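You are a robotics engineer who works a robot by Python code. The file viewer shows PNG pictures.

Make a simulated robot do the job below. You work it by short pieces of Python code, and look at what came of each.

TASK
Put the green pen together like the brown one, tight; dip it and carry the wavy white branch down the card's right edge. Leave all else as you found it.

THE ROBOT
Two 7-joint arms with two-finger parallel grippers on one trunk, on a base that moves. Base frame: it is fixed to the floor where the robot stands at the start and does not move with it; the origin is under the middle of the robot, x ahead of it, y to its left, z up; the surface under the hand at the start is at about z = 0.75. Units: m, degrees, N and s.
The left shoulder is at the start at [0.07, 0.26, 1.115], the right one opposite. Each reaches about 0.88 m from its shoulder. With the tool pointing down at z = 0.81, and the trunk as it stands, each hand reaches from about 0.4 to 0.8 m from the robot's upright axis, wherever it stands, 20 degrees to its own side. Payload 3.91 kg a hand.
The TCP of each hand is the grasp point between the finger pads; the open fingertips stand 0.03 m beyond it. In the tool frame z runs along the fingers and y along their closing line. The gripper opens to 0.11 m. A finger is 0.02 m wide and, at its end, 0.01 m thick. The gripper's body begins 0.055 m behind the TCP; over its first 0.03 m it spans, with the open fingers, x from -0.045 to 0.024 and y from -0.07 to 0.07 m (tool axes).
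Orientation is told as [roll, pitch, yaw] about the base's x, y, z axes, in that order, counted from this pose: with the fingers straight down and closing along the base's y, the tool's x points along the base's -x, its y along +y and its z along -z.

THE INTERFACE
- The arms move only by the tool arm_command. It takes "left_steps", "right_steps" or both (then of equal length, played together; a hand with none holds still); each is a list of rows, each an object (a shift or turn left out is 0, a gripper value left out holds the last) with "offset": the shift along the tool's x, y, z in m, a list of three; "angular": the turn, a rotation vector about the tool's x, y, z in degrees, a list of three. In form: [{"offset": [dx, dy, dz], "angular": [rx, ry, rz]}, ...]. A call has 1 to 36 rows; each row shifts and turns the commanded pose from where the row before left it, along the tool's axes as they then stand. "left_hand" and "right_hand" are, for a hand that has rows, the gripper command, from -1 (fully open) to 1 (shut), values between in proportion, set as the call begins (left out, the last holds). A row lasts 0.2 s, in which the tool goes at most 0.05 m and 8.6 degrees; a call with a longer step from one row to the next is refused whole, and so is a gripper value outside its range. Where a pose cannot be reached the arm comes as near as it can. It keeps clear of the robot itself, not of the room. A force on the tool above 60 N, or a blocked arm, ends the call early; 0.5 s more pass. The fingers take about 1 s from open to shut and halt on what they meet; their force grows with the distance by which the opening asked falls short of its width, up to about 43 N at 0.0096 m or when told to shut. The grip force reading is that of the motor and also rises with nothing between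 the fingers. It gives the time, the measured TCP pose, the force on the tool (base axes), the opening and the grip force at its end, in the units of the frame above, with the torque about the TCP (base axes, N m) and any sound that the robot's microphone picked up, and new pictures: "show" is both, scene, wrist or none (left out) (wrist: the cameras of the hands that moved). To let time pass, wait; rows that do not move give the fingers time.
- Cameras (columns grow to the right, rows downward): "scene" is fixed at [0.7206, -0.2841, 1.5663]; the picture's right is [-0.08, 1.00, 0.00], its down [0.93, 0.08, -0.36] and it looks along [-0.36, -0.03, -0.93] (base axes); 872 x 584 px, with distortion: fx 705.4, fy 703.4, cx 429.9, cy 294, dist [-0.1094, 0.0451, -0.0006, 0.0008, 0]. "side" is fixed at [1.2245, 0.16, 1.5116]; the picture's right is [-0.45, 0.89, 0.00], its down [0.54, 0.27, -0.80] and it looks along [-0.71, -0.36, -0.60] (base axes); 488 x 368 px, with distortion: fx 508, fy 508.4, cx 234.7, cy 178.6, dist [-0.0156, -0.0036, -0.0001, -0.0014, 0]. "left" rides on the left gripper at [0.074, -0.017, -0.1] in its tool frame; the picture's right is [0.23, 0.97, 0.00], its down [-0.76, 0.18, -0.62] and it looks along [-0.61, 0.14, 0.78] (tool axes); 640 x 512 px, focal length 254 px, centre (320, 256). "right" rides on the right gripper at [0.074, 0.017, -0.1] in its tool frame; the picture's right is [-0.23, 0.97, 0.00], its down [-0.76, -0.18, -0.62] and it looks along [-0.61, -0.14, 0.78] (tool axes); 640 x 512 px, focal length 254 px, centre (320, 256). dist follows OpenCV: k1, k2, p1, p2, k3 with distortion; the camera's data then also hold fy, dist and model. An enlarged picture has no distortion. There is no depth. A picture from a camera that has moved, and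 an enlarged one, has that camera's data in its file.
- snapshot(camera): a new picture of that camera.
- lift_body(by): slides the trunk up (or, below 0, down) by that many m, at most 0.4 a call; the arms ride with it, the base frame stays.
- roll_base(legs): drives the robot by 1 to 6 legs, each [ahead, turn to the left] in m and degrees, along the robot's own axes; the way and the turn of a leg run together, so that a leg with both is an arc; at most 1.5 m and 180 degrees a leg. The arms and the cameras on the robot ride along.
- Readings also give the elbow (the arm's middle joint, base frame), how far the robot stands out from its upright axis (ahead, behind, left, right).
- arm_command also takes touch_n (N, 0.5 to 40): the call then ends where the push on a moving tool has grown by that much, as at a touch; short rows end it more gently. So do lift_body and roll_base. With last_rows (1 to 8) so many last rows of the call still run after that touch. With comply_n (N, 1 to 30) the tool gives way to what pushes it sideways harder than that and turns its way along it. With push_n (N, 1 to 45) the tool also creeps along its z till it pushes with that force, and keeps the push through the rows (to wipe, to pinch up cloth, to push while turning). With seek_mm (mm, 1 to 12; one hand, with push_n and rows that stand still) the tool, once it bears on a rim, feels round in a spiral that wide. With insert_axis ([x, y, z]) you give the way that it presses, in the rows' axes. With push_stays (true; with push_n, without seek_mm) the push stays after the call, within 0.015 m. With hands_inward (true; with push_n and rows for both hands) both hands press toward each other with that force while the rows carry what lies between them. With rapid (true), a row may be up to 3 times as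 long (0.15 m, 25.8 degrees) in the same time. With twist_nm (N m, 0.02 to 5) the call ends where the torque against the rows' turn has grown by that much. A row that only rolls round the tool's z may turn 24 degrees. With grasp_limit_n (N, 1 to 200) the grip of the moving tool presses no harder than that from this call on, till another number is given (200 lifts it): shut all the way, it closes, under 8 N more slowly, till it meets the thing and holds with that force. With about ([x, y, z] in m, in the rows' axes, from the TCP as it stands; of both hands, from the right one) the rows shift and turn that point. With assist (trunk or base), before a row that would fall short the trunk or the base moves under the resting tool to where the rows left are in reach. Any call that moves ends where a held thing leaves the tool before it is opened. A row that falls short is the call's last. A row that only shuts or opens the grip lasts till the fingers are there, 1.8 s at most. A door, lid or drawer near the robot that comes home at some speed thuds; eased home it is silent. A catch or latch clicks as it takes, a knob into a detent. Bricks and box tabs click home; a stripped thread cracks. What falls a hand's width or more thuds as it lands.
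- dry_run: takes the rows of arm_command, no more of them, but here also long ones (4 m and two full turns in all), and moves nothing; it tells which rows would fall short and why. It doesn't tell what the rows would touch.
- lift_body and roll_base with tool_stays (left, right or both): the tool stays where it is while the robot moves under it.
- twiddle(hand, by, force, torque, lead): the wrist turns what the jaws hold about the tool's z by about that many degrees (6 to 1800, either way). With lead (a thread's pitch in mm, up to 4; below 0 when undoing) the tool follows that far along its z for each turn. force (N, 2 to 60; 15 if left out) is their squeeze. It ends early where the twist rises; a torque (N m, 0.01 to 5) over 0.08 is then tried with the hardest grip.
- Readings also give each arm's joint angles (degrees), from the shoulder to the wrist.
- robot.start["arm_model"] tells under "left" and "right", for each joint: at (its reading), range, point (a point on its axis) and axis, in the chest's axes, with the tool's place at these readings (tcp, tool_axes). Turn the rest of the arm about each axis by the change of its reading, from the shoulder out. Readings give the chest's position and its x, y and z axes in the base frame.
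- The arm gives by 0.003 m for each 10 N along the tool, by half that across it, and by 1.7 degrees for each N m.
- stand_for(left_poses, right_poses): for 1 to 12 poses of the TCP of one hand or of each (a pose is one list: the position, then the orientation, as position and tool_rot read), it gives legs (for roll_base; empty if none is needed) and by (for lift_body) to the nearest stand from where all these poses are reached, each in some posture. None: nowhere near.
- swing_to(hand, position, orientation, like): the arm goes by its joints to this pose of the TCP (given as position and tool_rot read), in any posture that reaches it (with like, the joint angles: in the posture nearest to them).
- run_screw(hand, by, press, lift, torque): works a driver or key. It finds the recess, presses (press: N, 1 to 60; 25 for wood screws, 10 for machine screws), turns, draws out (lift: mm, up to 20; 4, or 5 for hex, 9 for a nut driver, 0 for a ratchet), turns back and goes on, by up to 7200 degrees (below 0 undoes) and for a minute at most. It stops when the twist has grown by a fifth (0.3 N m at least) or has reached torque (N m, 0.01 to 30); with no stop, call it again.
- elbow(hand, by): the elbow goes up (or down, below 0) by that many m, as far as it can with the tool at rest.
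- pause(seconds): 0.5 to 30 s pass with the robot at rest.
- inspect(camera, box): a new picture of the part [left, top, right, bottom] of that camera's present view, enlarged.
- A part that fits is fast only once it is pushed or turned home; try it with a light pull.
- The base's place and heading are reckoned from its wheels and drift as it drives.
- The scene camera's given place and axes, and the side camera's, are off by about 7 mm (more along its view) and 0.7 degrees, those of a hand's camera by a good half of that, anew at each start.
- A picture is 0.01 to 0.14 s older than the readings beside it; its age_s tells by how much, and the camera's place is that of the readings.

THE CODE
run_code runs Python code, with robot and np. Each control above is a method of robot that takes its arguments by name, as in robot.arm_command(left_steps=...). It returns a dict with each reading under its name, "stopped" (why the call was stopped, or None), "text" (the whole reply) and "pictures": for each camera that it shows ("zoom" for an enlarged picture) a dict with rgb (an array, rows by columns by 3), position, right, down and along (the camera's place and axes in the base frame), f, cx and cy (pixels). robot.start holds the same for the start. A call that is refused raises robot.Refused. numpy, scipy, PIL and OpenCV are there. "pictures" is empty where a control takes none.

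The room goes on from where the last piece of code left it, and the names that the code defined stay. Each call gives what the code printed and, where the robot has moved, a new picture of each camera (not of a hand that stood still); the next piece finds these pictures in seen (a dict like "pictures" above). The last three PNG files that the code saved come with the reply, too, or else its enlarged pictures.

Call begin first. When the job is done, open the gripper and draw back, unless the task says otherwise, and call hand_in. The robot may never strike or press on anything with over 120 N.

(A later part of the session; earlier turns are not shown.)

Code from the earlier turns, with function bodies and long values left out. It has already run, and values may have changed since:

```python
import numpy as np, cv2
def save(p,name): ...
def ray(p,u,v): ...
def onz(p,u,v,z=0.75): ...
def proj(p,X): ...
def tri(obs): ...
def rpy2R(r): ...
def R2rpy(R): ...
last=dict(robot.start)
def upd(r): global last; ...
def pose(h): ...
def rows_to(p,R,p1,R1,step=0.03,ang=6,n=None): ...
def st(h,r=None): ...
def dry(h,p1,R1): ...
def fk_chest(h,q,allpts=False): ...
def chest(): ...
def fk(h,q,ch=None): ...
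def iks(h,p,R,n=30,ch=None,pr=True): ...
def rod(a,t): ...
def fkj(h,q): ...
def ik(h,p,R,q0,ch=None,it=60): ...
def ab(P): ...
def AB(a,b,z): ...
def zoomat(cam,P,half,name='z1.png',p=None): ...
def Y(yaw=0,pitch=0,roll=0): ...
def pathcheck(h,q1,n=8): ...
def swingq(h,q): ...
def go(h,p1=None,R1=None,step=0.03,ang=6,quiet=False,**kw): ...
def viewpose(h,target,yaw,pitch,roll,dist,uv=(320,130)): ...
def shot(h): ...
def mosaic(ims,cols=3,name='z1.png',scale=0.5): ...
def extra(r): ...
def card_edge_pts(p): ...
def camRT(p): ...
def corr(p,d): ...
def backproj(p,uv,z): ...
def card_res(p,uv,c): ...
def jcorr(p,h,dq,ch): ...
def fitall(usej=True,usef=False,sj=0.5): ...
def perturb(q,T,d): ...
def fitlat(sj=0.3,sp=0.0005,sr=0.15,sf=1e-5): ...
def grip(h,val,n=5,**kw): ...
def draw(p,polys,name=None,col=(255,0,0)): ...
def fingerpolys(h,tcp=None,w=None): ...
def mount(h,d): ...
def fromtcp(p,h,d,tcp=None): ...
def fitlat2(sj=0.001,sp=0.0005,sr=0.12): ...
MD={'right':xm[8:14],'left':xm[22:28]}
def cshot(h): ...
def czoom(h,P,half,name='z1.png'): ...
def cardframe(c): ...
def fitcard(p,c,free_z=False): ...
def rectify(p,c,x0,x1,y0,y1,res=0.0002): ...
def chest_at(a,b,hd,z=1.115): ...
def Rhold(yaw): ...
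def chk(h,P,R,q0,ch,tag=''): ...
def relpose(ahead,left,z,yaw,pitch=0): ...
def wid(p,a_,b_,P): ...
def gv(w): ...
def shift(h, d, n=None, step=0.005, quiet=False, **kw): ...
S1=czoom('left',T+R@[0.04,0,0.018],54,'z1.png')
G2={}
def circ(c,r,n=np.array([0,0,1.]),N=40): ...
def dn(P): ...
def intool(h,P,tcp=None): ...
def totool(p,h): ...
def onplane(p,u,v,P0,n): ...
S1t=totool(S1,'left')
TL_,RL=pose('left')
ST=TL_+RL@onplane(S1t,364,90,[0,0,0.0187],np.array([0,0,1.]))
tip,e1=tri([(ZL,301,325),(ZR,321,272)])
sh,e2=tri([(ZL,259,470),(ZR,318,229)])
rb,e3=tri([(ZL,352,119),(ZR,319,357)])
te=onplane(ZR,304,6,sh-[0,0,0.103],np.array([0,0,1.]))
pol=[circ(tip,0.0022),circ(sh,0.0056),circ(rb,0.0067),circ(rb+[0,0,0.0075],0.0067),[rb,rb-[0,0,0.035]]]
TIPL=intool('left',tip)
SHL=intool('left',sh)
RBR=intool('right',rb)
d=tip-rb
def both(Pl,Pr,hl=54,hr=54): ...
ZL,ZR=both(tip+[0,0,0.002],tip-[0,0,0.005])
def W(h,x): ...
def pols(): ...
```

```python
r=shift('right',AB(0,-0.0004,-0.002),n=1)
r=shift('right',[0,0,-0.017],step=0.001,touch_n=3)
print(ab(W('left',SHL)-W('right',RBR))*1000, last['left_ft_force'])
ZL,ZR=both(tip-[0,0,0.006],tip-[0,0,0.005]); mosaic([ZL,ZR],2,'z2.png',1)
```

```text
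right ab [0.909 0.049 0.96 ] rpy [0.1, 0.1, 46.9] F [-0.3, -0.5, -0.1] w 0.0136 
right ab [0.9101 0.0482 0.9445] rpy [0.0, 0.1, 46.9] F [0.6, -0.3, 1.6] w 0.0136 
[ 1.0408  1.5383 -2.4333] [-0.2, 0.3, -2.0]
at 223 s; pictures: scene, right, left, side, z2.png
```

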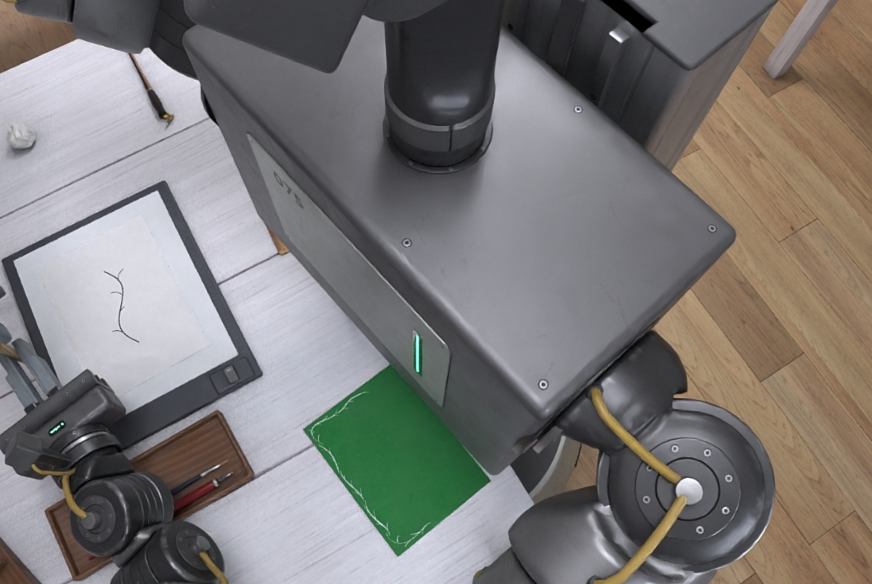

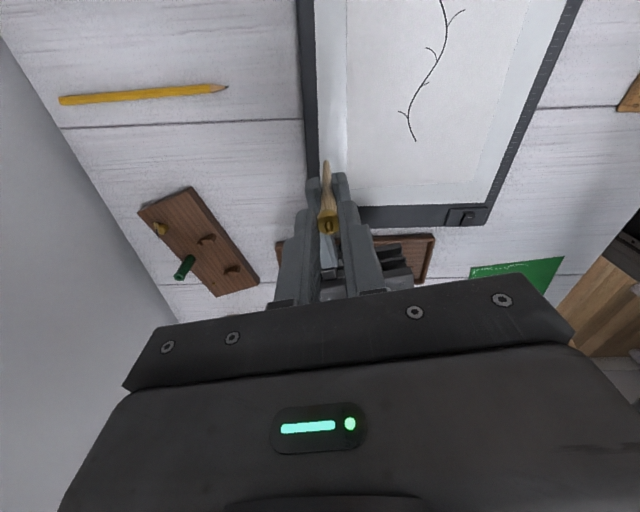

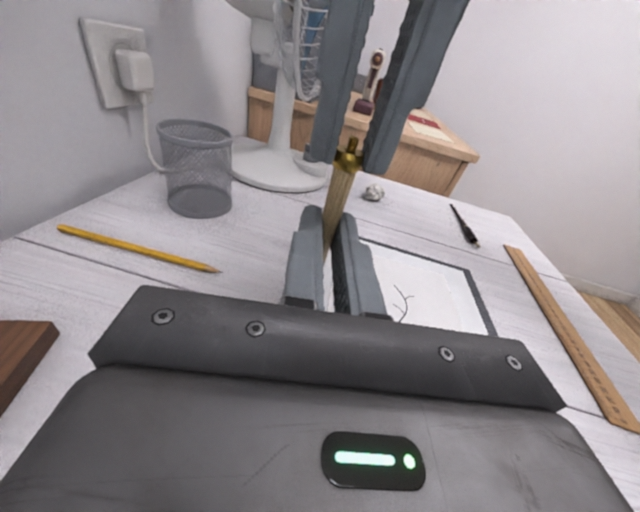

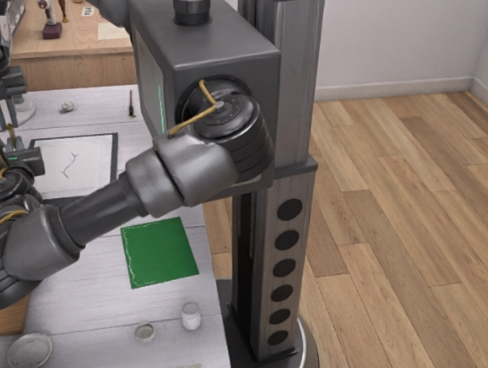

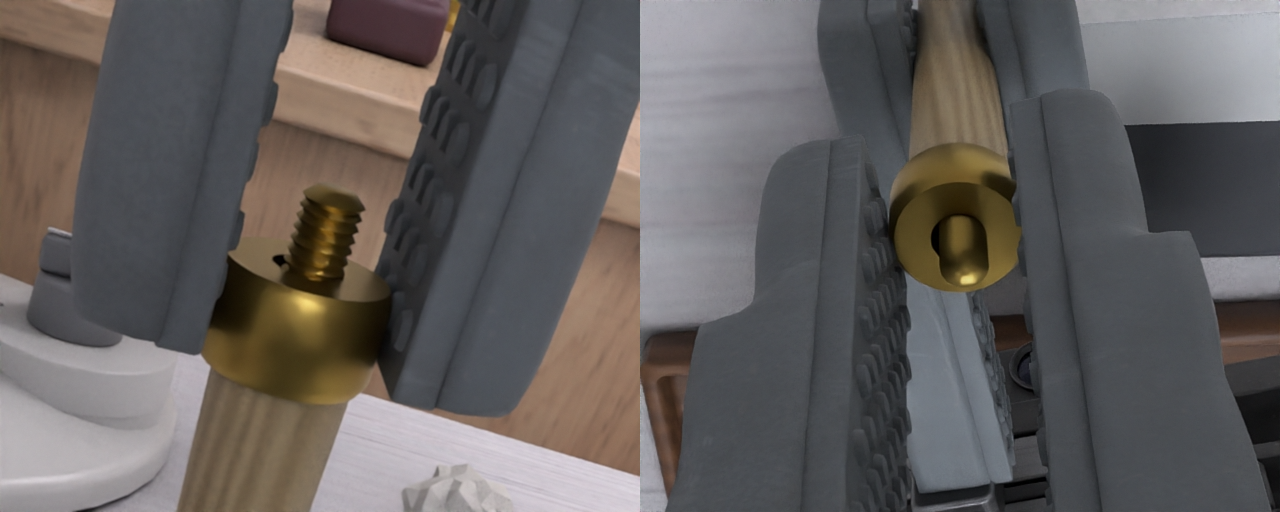

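```python
grip('right',gv(0.028),5)
r=shift('right',[0,0,0.04],step=0.008)
ZL=czoom('left',tip-[0,0,0.006],54,'z1.png')
r=go('right',pose('right')[0]+[0,0,0.04],None,quiet=True)
r=go('right',AB(1.05,0.12,1.02),Y(105),quiet=True)
GT=G2['gtop'].copy(); GT[2]=0.808
r=go('right',[GT[0],GT[1],0.93],Y(110),quiet=True)
r=go('right',[GT[0],GT[1],0.848],Y(110))
T,R=pose('right'); z=czoom('right',GT-[0,0,0.015],54,None); A6=z
draw(z,[[np.array([T[0],T[1],0.808]),np.array([T[0],T[1],0.766])],circ([T[0],T[1],0.808],0.0067),circ([T[0],T[1],0.766],0.006)],'z2.png');
```

```text
right w 0.0284 gf 0.2 F [0.5, -0.3, 0.5] 
   > left_mean force: [0.17, 0.09, -0.8]
   > right_mean force: [-0.07, 0.0, 0.37]
right ab [0.9079 0.0497 0.9837] rpy [0.0, 0.0, 46.9] F [0.6, -0.6, -0.3] w 0.0284 
right ab [1.1046 0.1966 0.8483] rpy [0.2, 0.3, 54.8] F [0.7, -0.1, -0.3] w 0.0284 J [ 105    5 -128   66  -62   28   55]
at 231 s; pictures: scene, right, side, z1.png, z2.png
```

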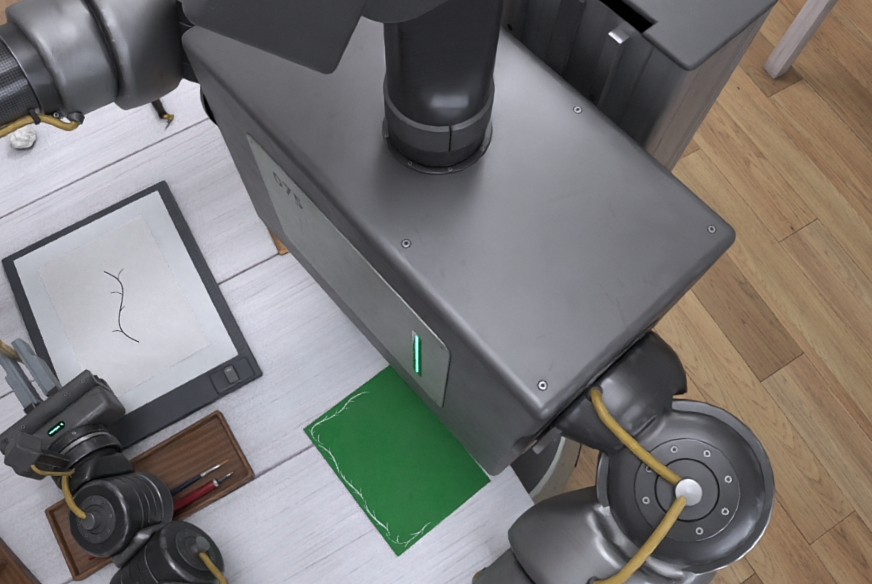

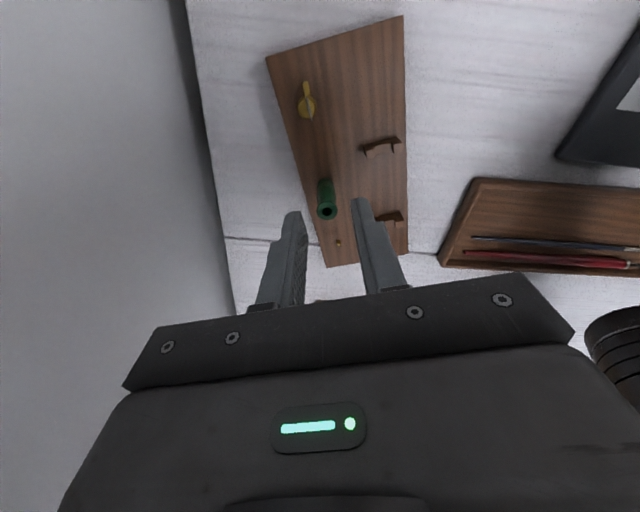

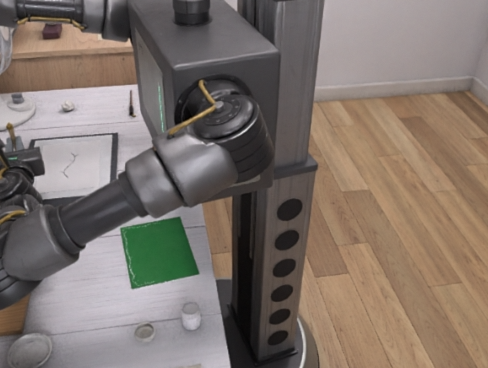

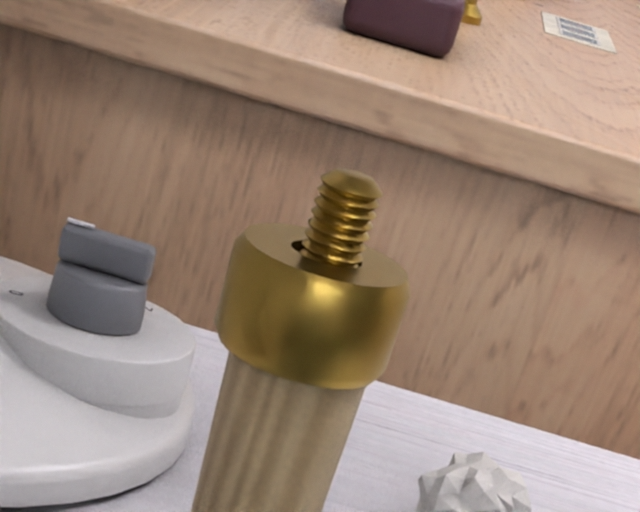

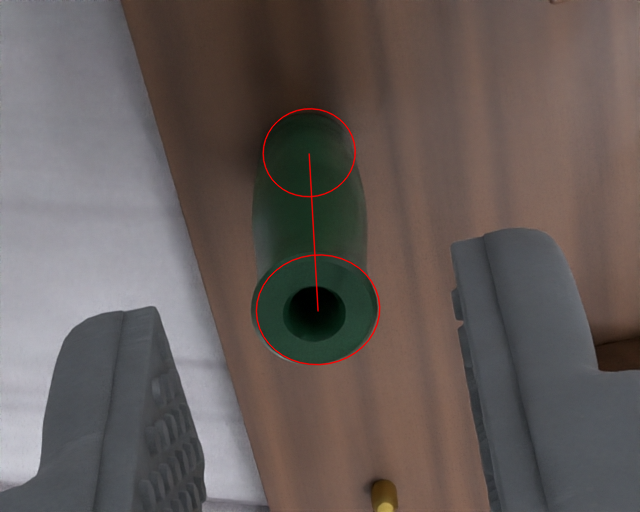

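```python
r=shift('right',[0,0,-0.042],step=0.004,touch_n=4)
T,R=pose('right'); z=czoom('right',GT-[0,0,0.015],54,None)
im1=draw(z,[circ([T[0],T[1],0.808],0.0067),circ([T[0],T[1],0.766],0.006)])
save(im1,'z1.png')
```

```text
right ab [1.1025 0.1949 0.8065] rpy [0.2, 0.3, 54.8] F [-0.5, 0.1, -0.5] w 0.0284
at 234 s; pictures: scene, right, side, z1.png
```

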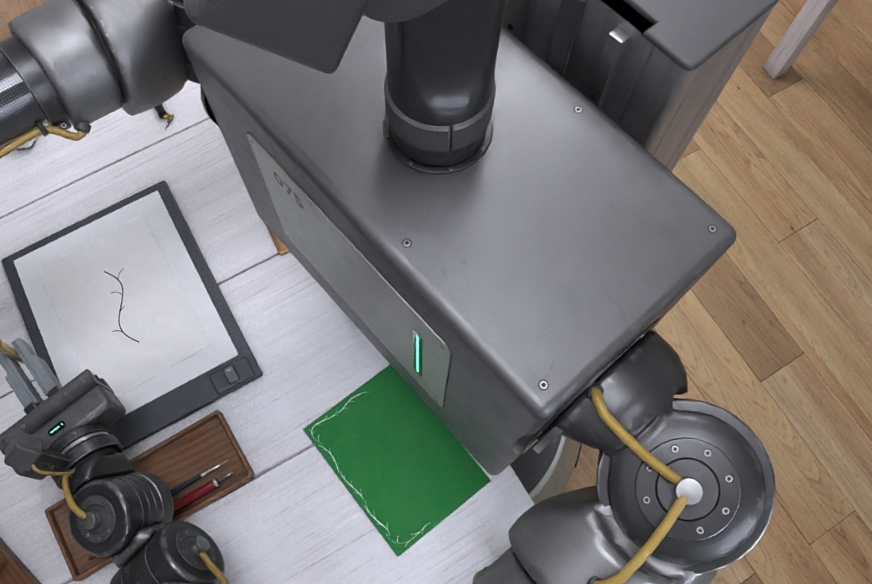

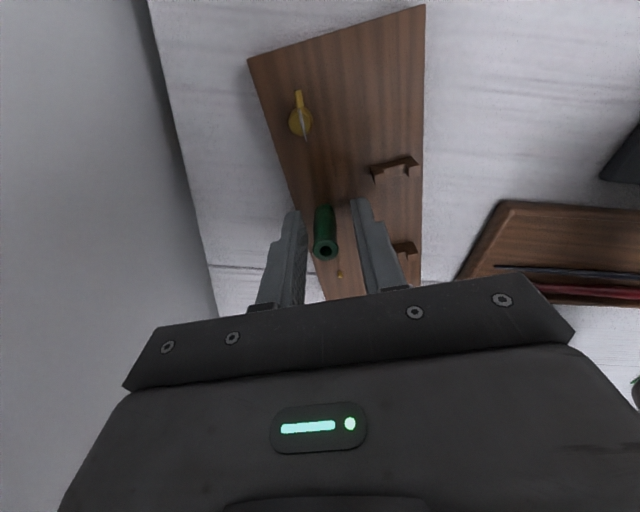

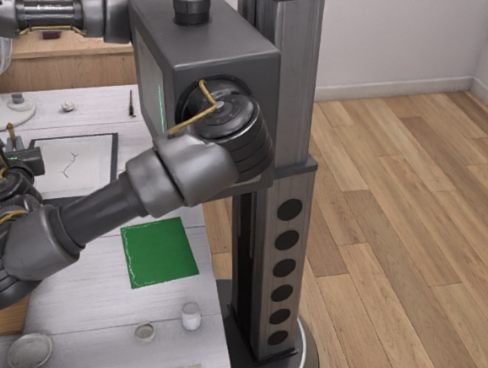

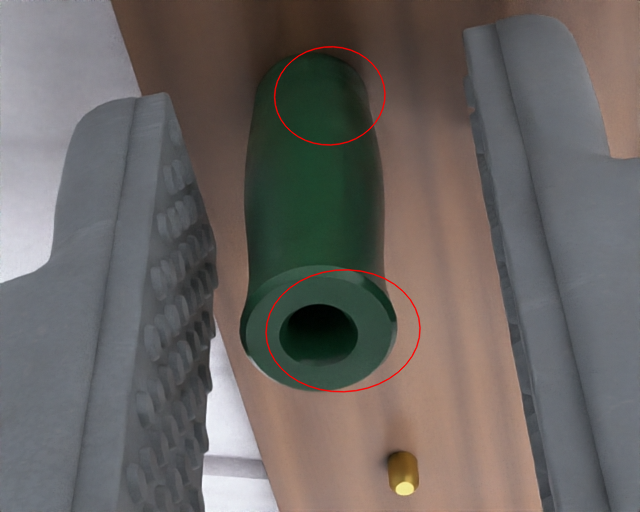

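```python
X=onz(z,319,333,0.808); T,R=pose('right'); d=X-T; d[2]=0; print(ab(d)*1000)
r=shift('right',d,n=1)
T,R=pose('right'); z=czoom('right',GT-[0,0,0.015],54,None)
save(draw(z,[circ([T[0],T[1],0.808],0.0067),circ([T[0],T[1],0.766],0.006)]),'z1.png')
```

```text
[2.0246 0.3146 0.    ]
right ab [1.1056 0.1966 0.8075] rpy [0.1, 0.2, 54.9] F [0.6, -0.1, 0.1] w 0.0284
at 234 s; pictures: scene, side, z1.png
```

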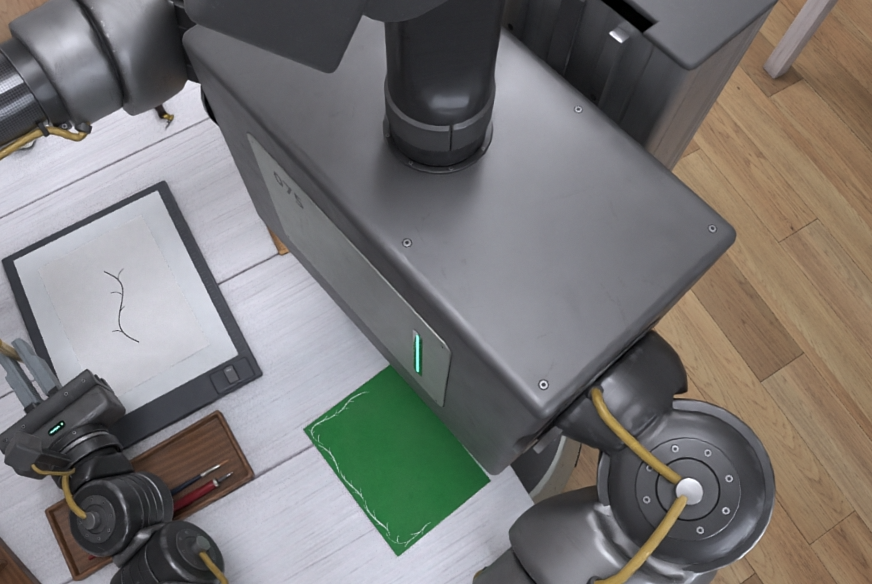

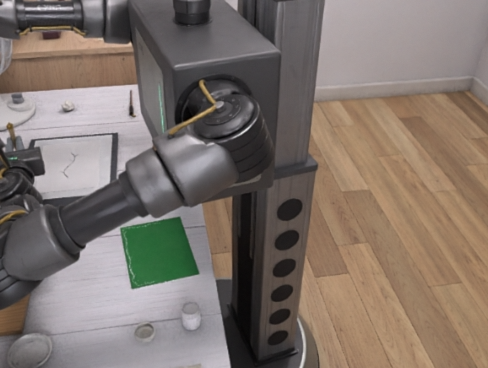

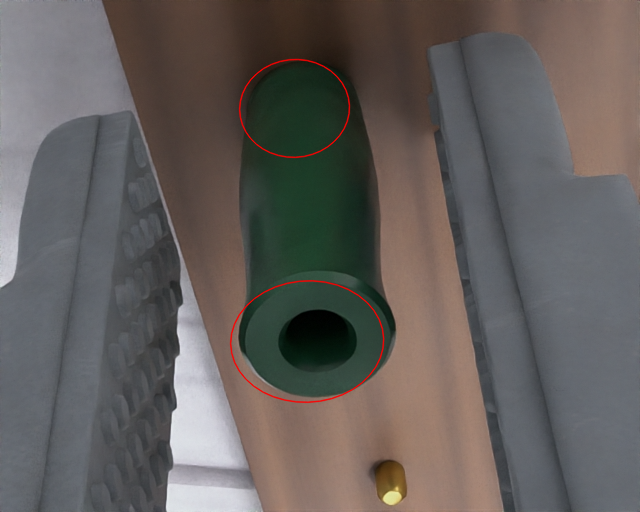

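```python
grip('right',1,8,grasp_limit_n=30)
r=shift('right',[0,0,0.035],step=0.003)
T,R=pose('right'); z=czoom('right',T+R@[0,0,0.015],54,None)
save(draw(z,[circ(T+R@[0,0,-0.0005],0.0067),circ(T+R@[0,0,0.041],0.006)]),'z1.png')
```

```text
right w 0.013 gf 25.0 F [0.7, 0.4, 0.6] 
   > left_mean force: [0.06, -0.11, -0.15]
   > right_mean force: [0.16, 0.21, 0.36]
right ab [1.1052 0.1967 0.8422] rpy [0.2, 0.2, 54.9] F [-0.1, 0.5, 0.4] w 0.013
at 239 s; pictures: scene, right, side, z1.png
```

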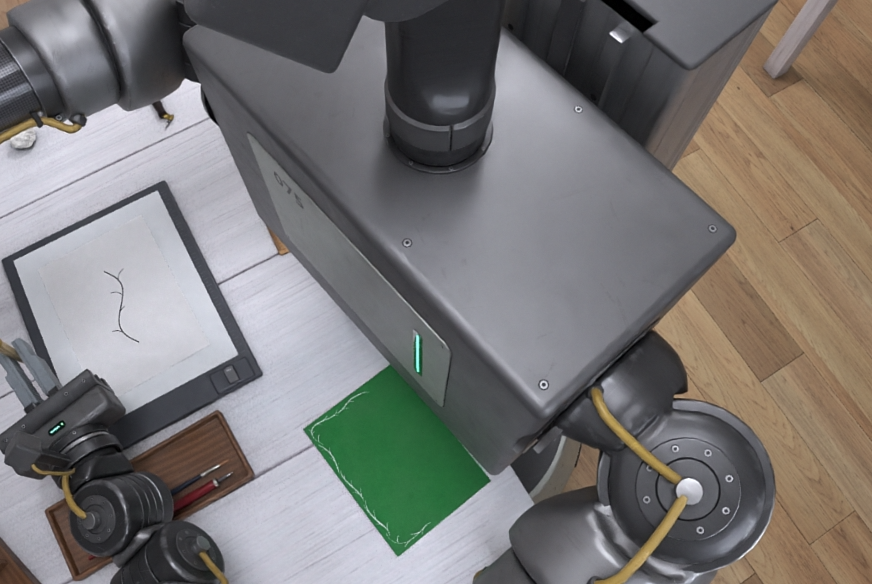

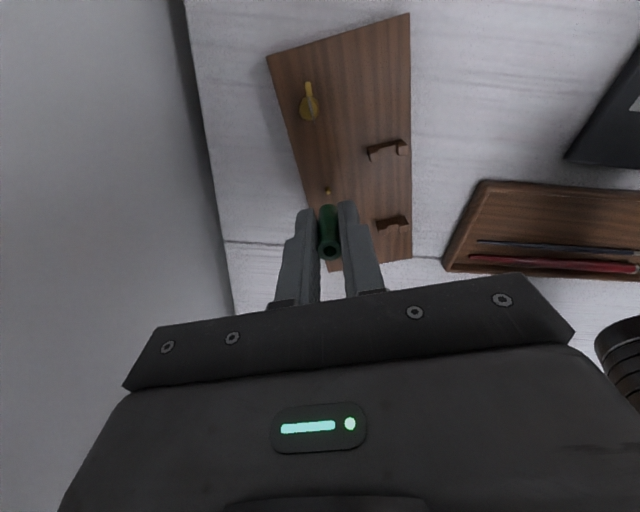

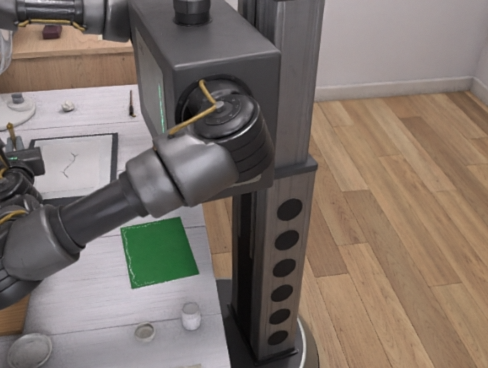

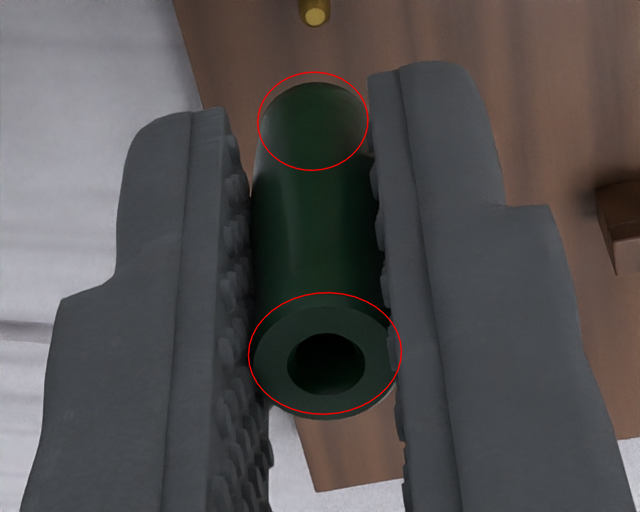

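```python
r=go('right',AB(1.10,0.19,0.93),None,quiet=True)
r=go('right',AB(1.03,0.11,1.03),Y(110),quiet=True)
tip=W('left',TIPL)
r=go('right',tip+[0,0,0.10],Y(150),quiet=True)
r=go('right',tip+[0,0,0.10],Y(192))
r=go('right',tip+[0,0,0.054],Y(192),step=0.015)
ZL,ZR=both(tip+[0,0,0.004],tip+[0,0,0.008],60,64)
GB=np.array([-0.0008,0,0.0412])
def pols():
    gb=W('right',GB); return [circ(W('left',TIPL),0.0022),circ(W('left',SHL)+[0,0,0.0075],0.0067),circ(gb,0.006),circ(W('right',GB-[0,0,0.0417]),0.0067)]
mosaic([draw(ZL,pols()),draw(ZR,pols())],2,'z1.png',1); mosaic([ZL,ZR],2,'z2.png',1)
print(ab(W('left',TIPL)-W('right',GB))*1000)
print([proj(z,X).round(1) for z in(ZL,ZR) for X in (W('left',TIPL),W('right',GB))])
```

```text
right ab [0.9094 0.0493 1.0261] rpy [-0.1, -0.1, 137.0] F [-0.5, -0.2, 0.7] w 0.013 J [ 137   36 -118  127  -69   31   -2] 
right ab [0.9101 0.0523 0.9798] rpy [0.1, -0.2, 136.9] F [0.1, -0.9, -1.6] w 0.013 J [ 132   35 -119  130  -66   23    0] 
[  0.8683  -1.7303 -12.8704]
[array([302.2, 307.5]), array([362.1, 141.4]), array([319.7, 224.8]), array([309.7, 277.4])]
at 247 s; pictures: scene, right, left, side, z1.png, z2.png
```

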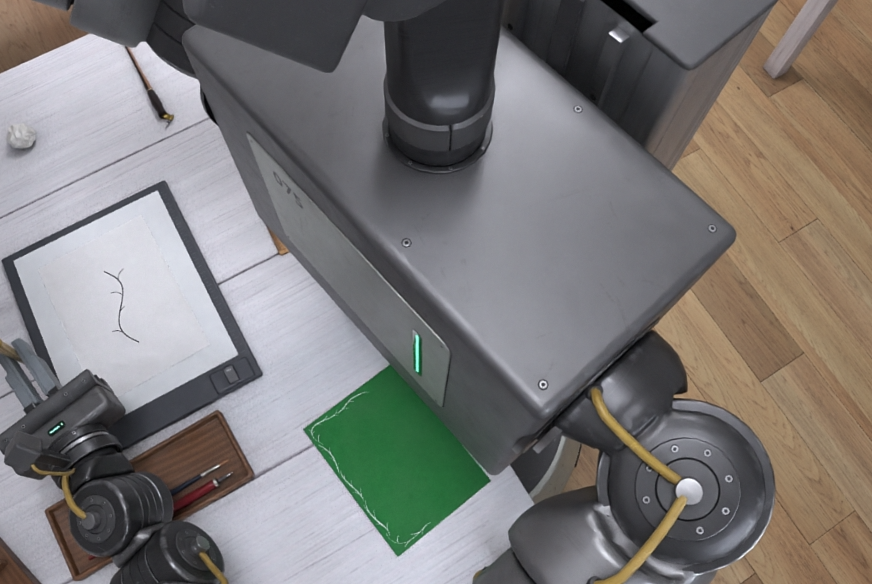

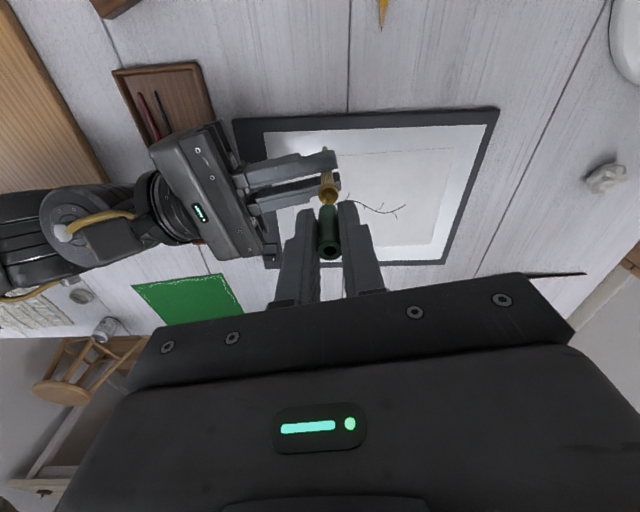

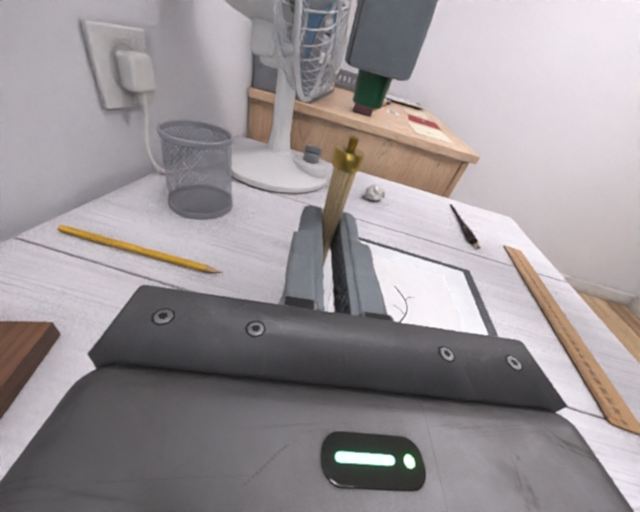

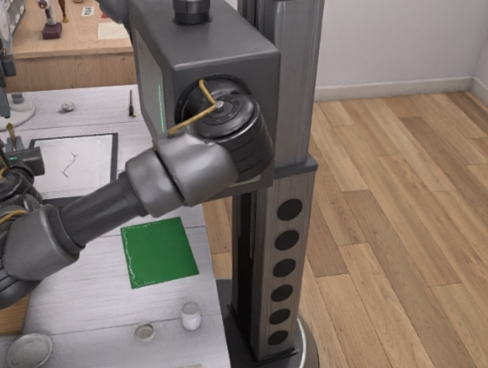

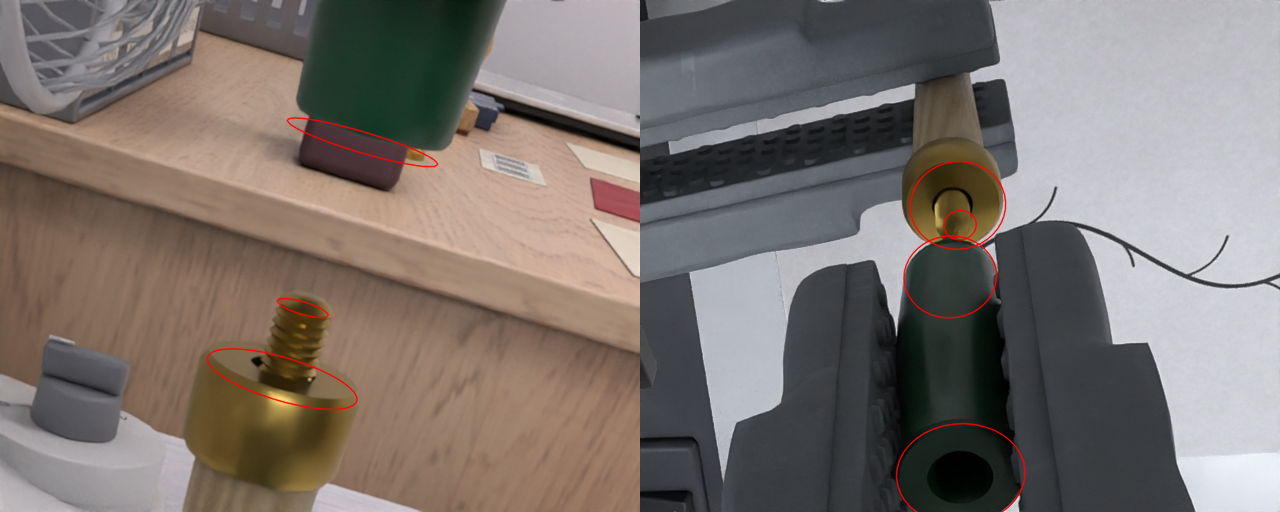

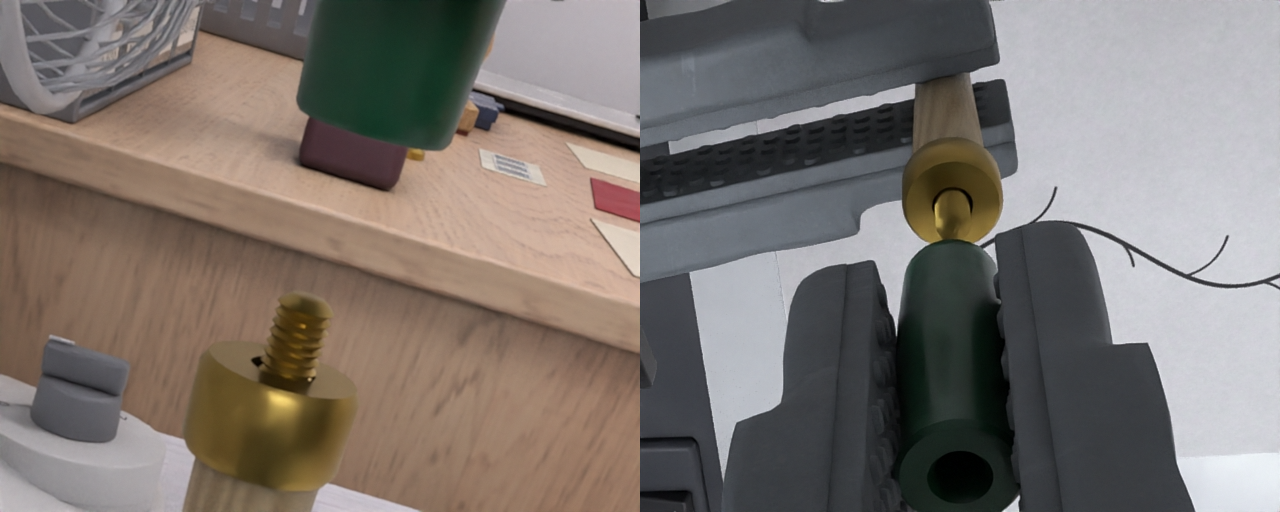

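```python
gb,e1=tri([(ZL,372,124),(ZR,310,281)]); sb,e2=tri([(ZL,283,373),(ZR,313,205)])
print(ab(gb),e1,ab(sb),e2,intool('right',gb),intool('left',sb)); d=sb-gb; print(ab(d)*1000)
GB=intool('right',gb); SBL=intool('left',sb)
r=shift('right',[d[0],d[1],-0.010],n=3)
ZL,ZR=both(tip+[0,0,0.002],tip-[0,0,0.003])
def pols():
    gb=W('right',GB); return [circ(W('left',SBL),0.0022),circ(W('left',SBL),0.0067),circ(gb,0.006),[gb,gb-[0,0,0.02]]]
mosaic([draw(ZL,pols()),draw(ZR,pols())],2,'z1.png',1); mosaic([ZL,ZR],2,'z2.png',1)
print(ab(W('left',SBL)-W('right',GB))*1000)
print([proj(z,X).round(1) for z in(ZL,ZR) for X in (W('left',SBL),W('right',GB))])
```

```text
[0.9091 0.0521 0.9398] [0.23, 0.23] [0.9102 0.0511 0.9204] [0.18, 0.18] [-0.0009 -0.      0.04  ] [ 0.0459 -0.0006  0.0202]
[  1.1493  -0.9898 -19.3552]
right ab [0.9106 0.0489 0.9705] rpy [0.1, -0.2, 136.9] F [-0.2, -0.7, -0.4] w 0.013 
[ 0.2816  2.453  -9.9534]
[array([288.3, 357. ]), array([335. , 214.3]), array([313.9, 245.3]), array([337.9, 290.5])]
at 248 s; pictures: scene, right, side, z1.png, z2.png
```

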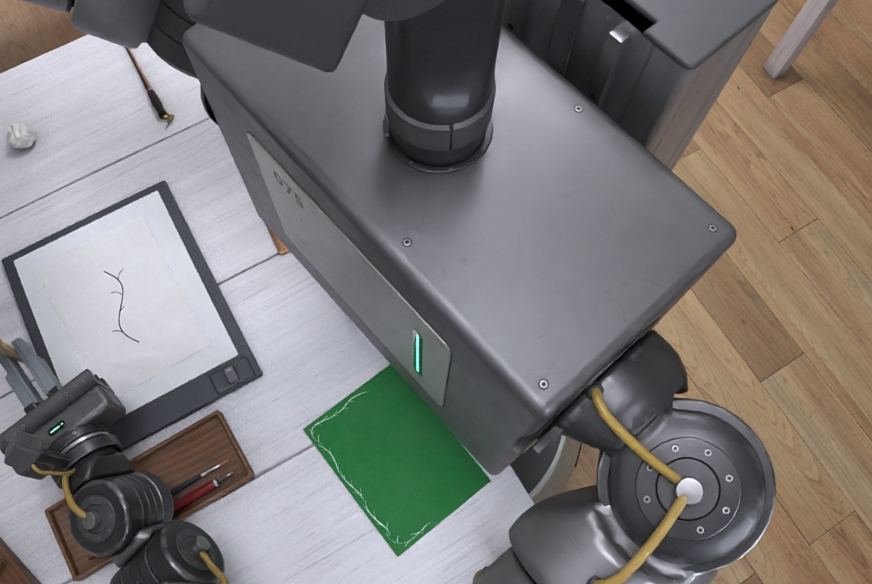

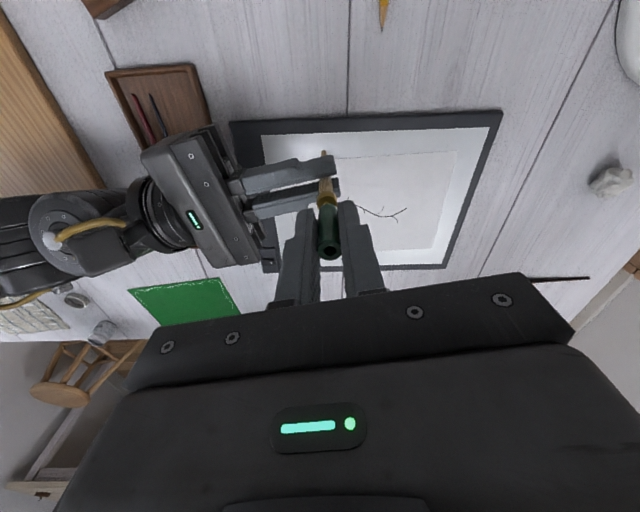

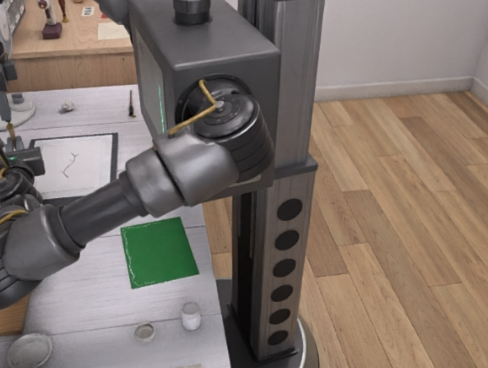

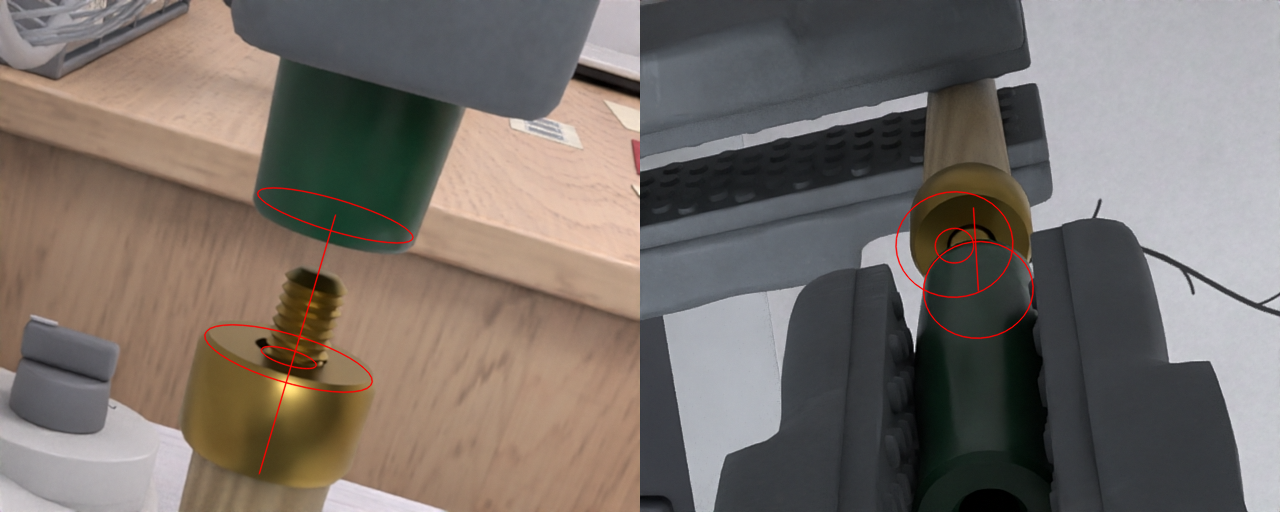

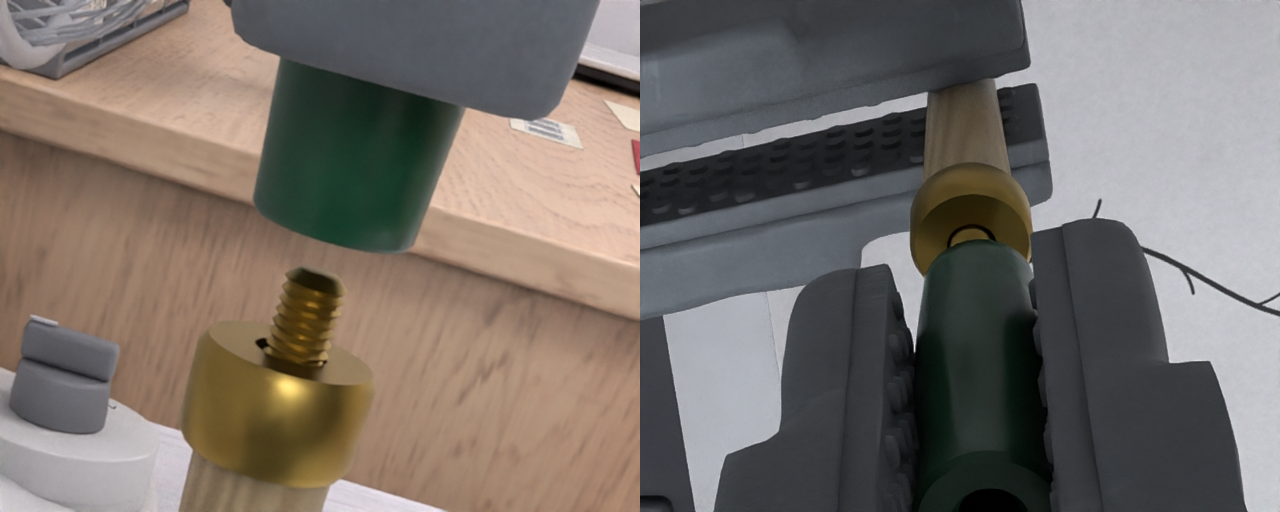

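```python
def meanF(sec=0.6):
    r=upd(robot.pause(seconds=sec)); return np.array(r['left_mean force']),np.array(r['right_mean force'])
r=shift('right',[0,0,-0.012],step=0.001,touch_n=3)
print([ab(f) for f in meanF()])
ZL,ZR=both(tip+[0,0,0.002],tip-[0,0,0.003]); mosaic([ZL,ZR],2,'z2.png',1)
```

```text
right ab [0.9112 0.0506 0.9631] rpy [0.0, -0.1, 136.9] F [-0.3, 0.7, 1.2] w 0.013 stopped in row 10 (right hand): the force on the tool changed by as much as was asked; the commanded pose now lies on the row's line, as far along as the tool got
   > stopped in row 10 (right hand): the force on the tool changed by as much as was asked; the commanded pose now lies on the row's line, as far along as the tool got
[array([ 0.3718, -0.6022, -1.04  ]), array([-0.3932,  0.0312,  1.18  ])]
at 251 s; pictures: scene, right, left, side, z2.png
```

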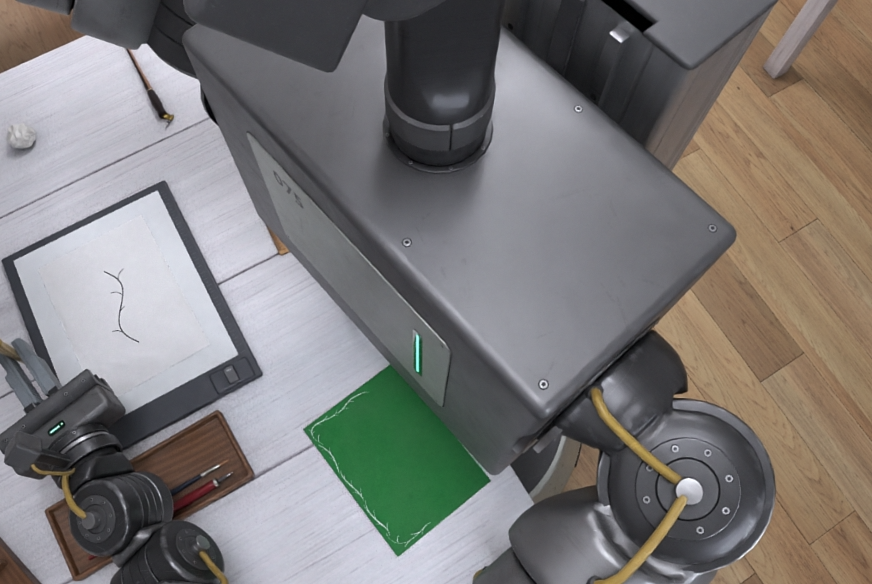

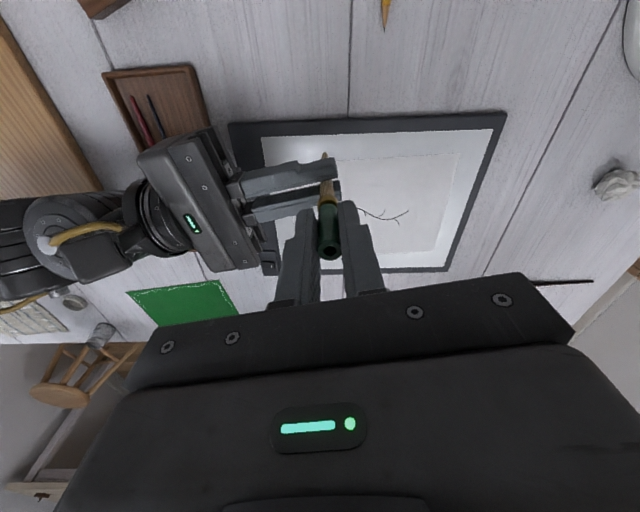

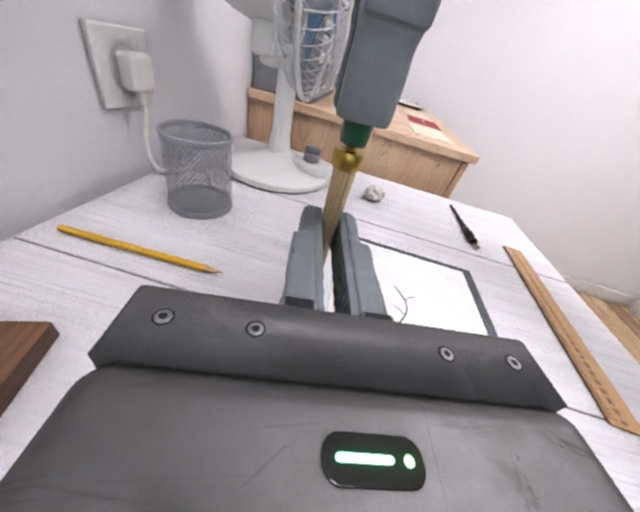

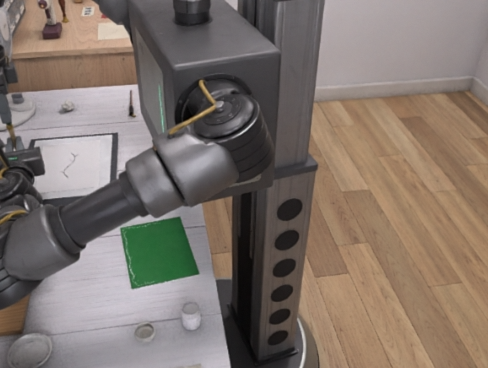

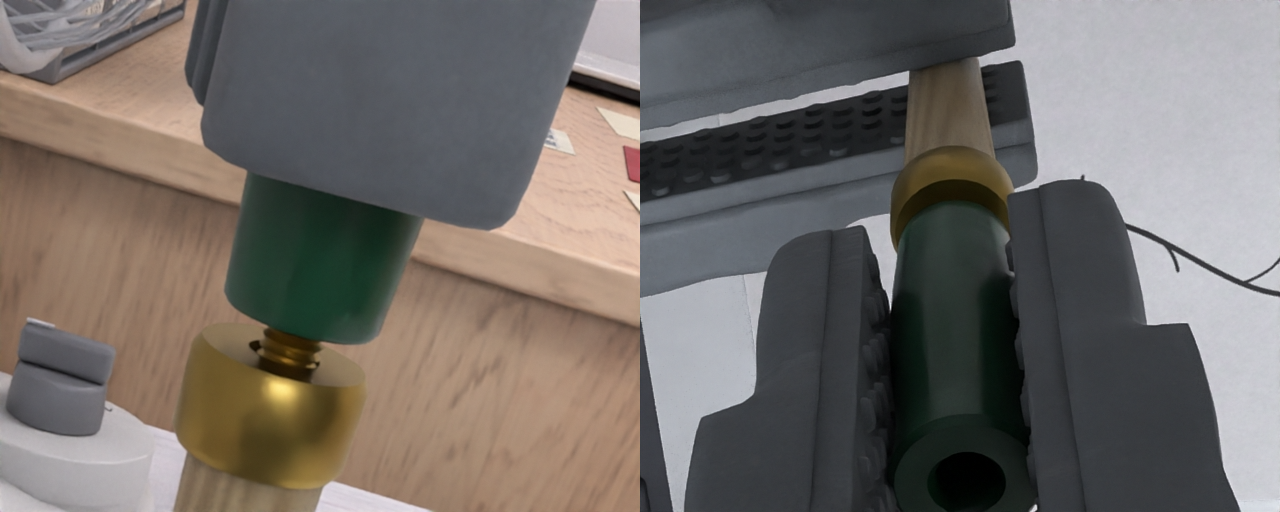

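```python
r=upd(robot.arm_command(right_steps=[{'angular':[0,0,10]}]*15,about=[-0.0009,0,0.04],push_n=4,twist_nm=0.12)); st('right'); extra(r); print(r['right_ft_torque'],r['left_ft_torque'])
print([ab(f) for f in meanF()])
ZL,ZR=both(tip+[0,0,0.002],tip-[0,0,0.003]); mosaic([ZL,ZR],2,'z2.png',1)
```

```text
right p [0.562, -0.7184, 0.963] rot [0.5, 0.3, -12.9] F [-0.6, 0.8, 3.1] w 0.013 gf 25.1 J [124.6, 37.7, -112.7, 130.2, -71.8, 20.6, 150.2] stop None
[0.08, -0.03, 0.04] [0.13, 0.01, 0.04]
[array([ 1.4893, -0.6277, -4.07  ]), array([-1.4917,  0.6417,  3.23  ])]
at 255 s; pictures: scene, right, side, z2.png
```

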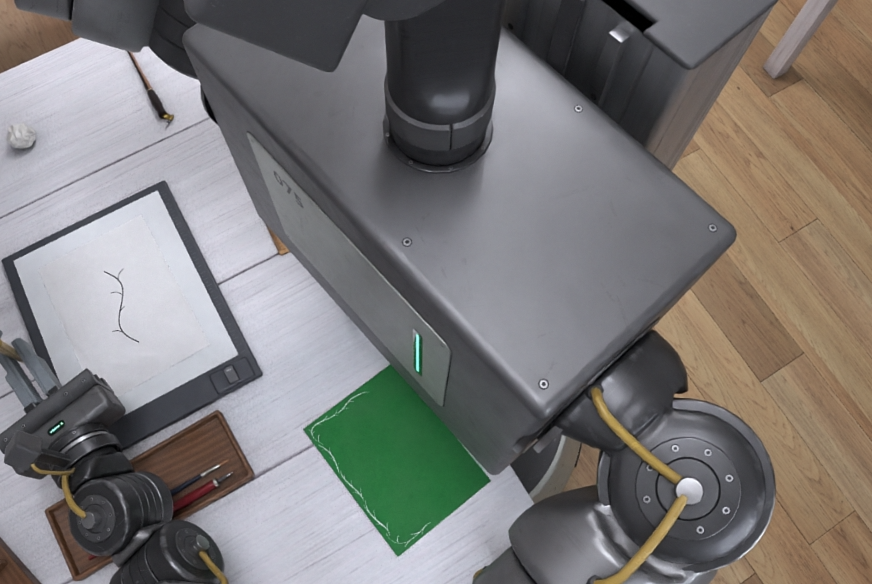

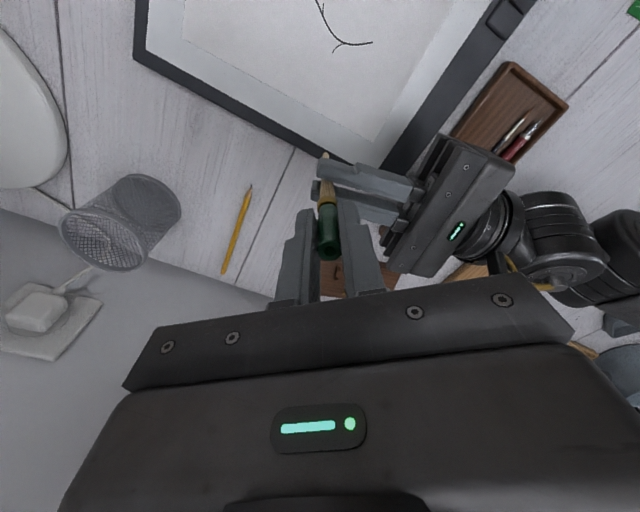

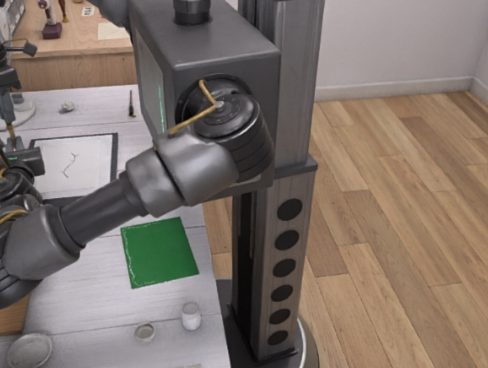

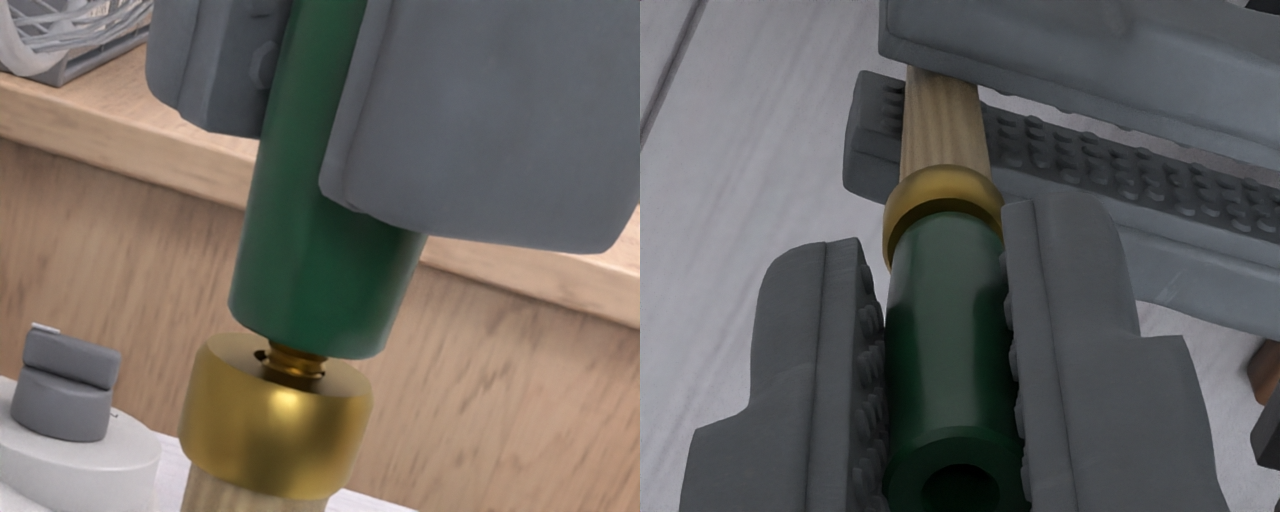

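```python
grip('right',gv(0.025),5)
r=upd(robot.arm_command(right_steps=[{'angular':[0,0,-15]}]*10)); st('right')
ZL,ZR=both(tip+[0,0,0.002],tip+[0,0,0.012])
T,R=pose('right')
pl=[circ(T+R@[0,0,-0.002],0.0067),circ(T+R@[0,0,0.040],0.006),[T,T+R@[0,0,0.08]]]
mosaic([draw(ZL,pl),draw(ZR,pl)],2,'z1.png',1)
```

```text
right w 0.0249 gf 0.0 F [0.3, 0.5, -0.4] 
   > left_mean force: [0.21, -0.4, -0.91]
   > right_mean force: [0.17, 0.33, 0.49]
right p [0.5618, -0.717, 0.9612] rot [0.0, -0.3, 137.1] F [0.2, 0.5, 0.5] w 0.0249 gf 0.0 J [125.1, 37.1, -113.8, 130.3, -71.0, 20.2, 0.5] stop None
at 259 s; pictures: scene, right, left, side, z1.png
```

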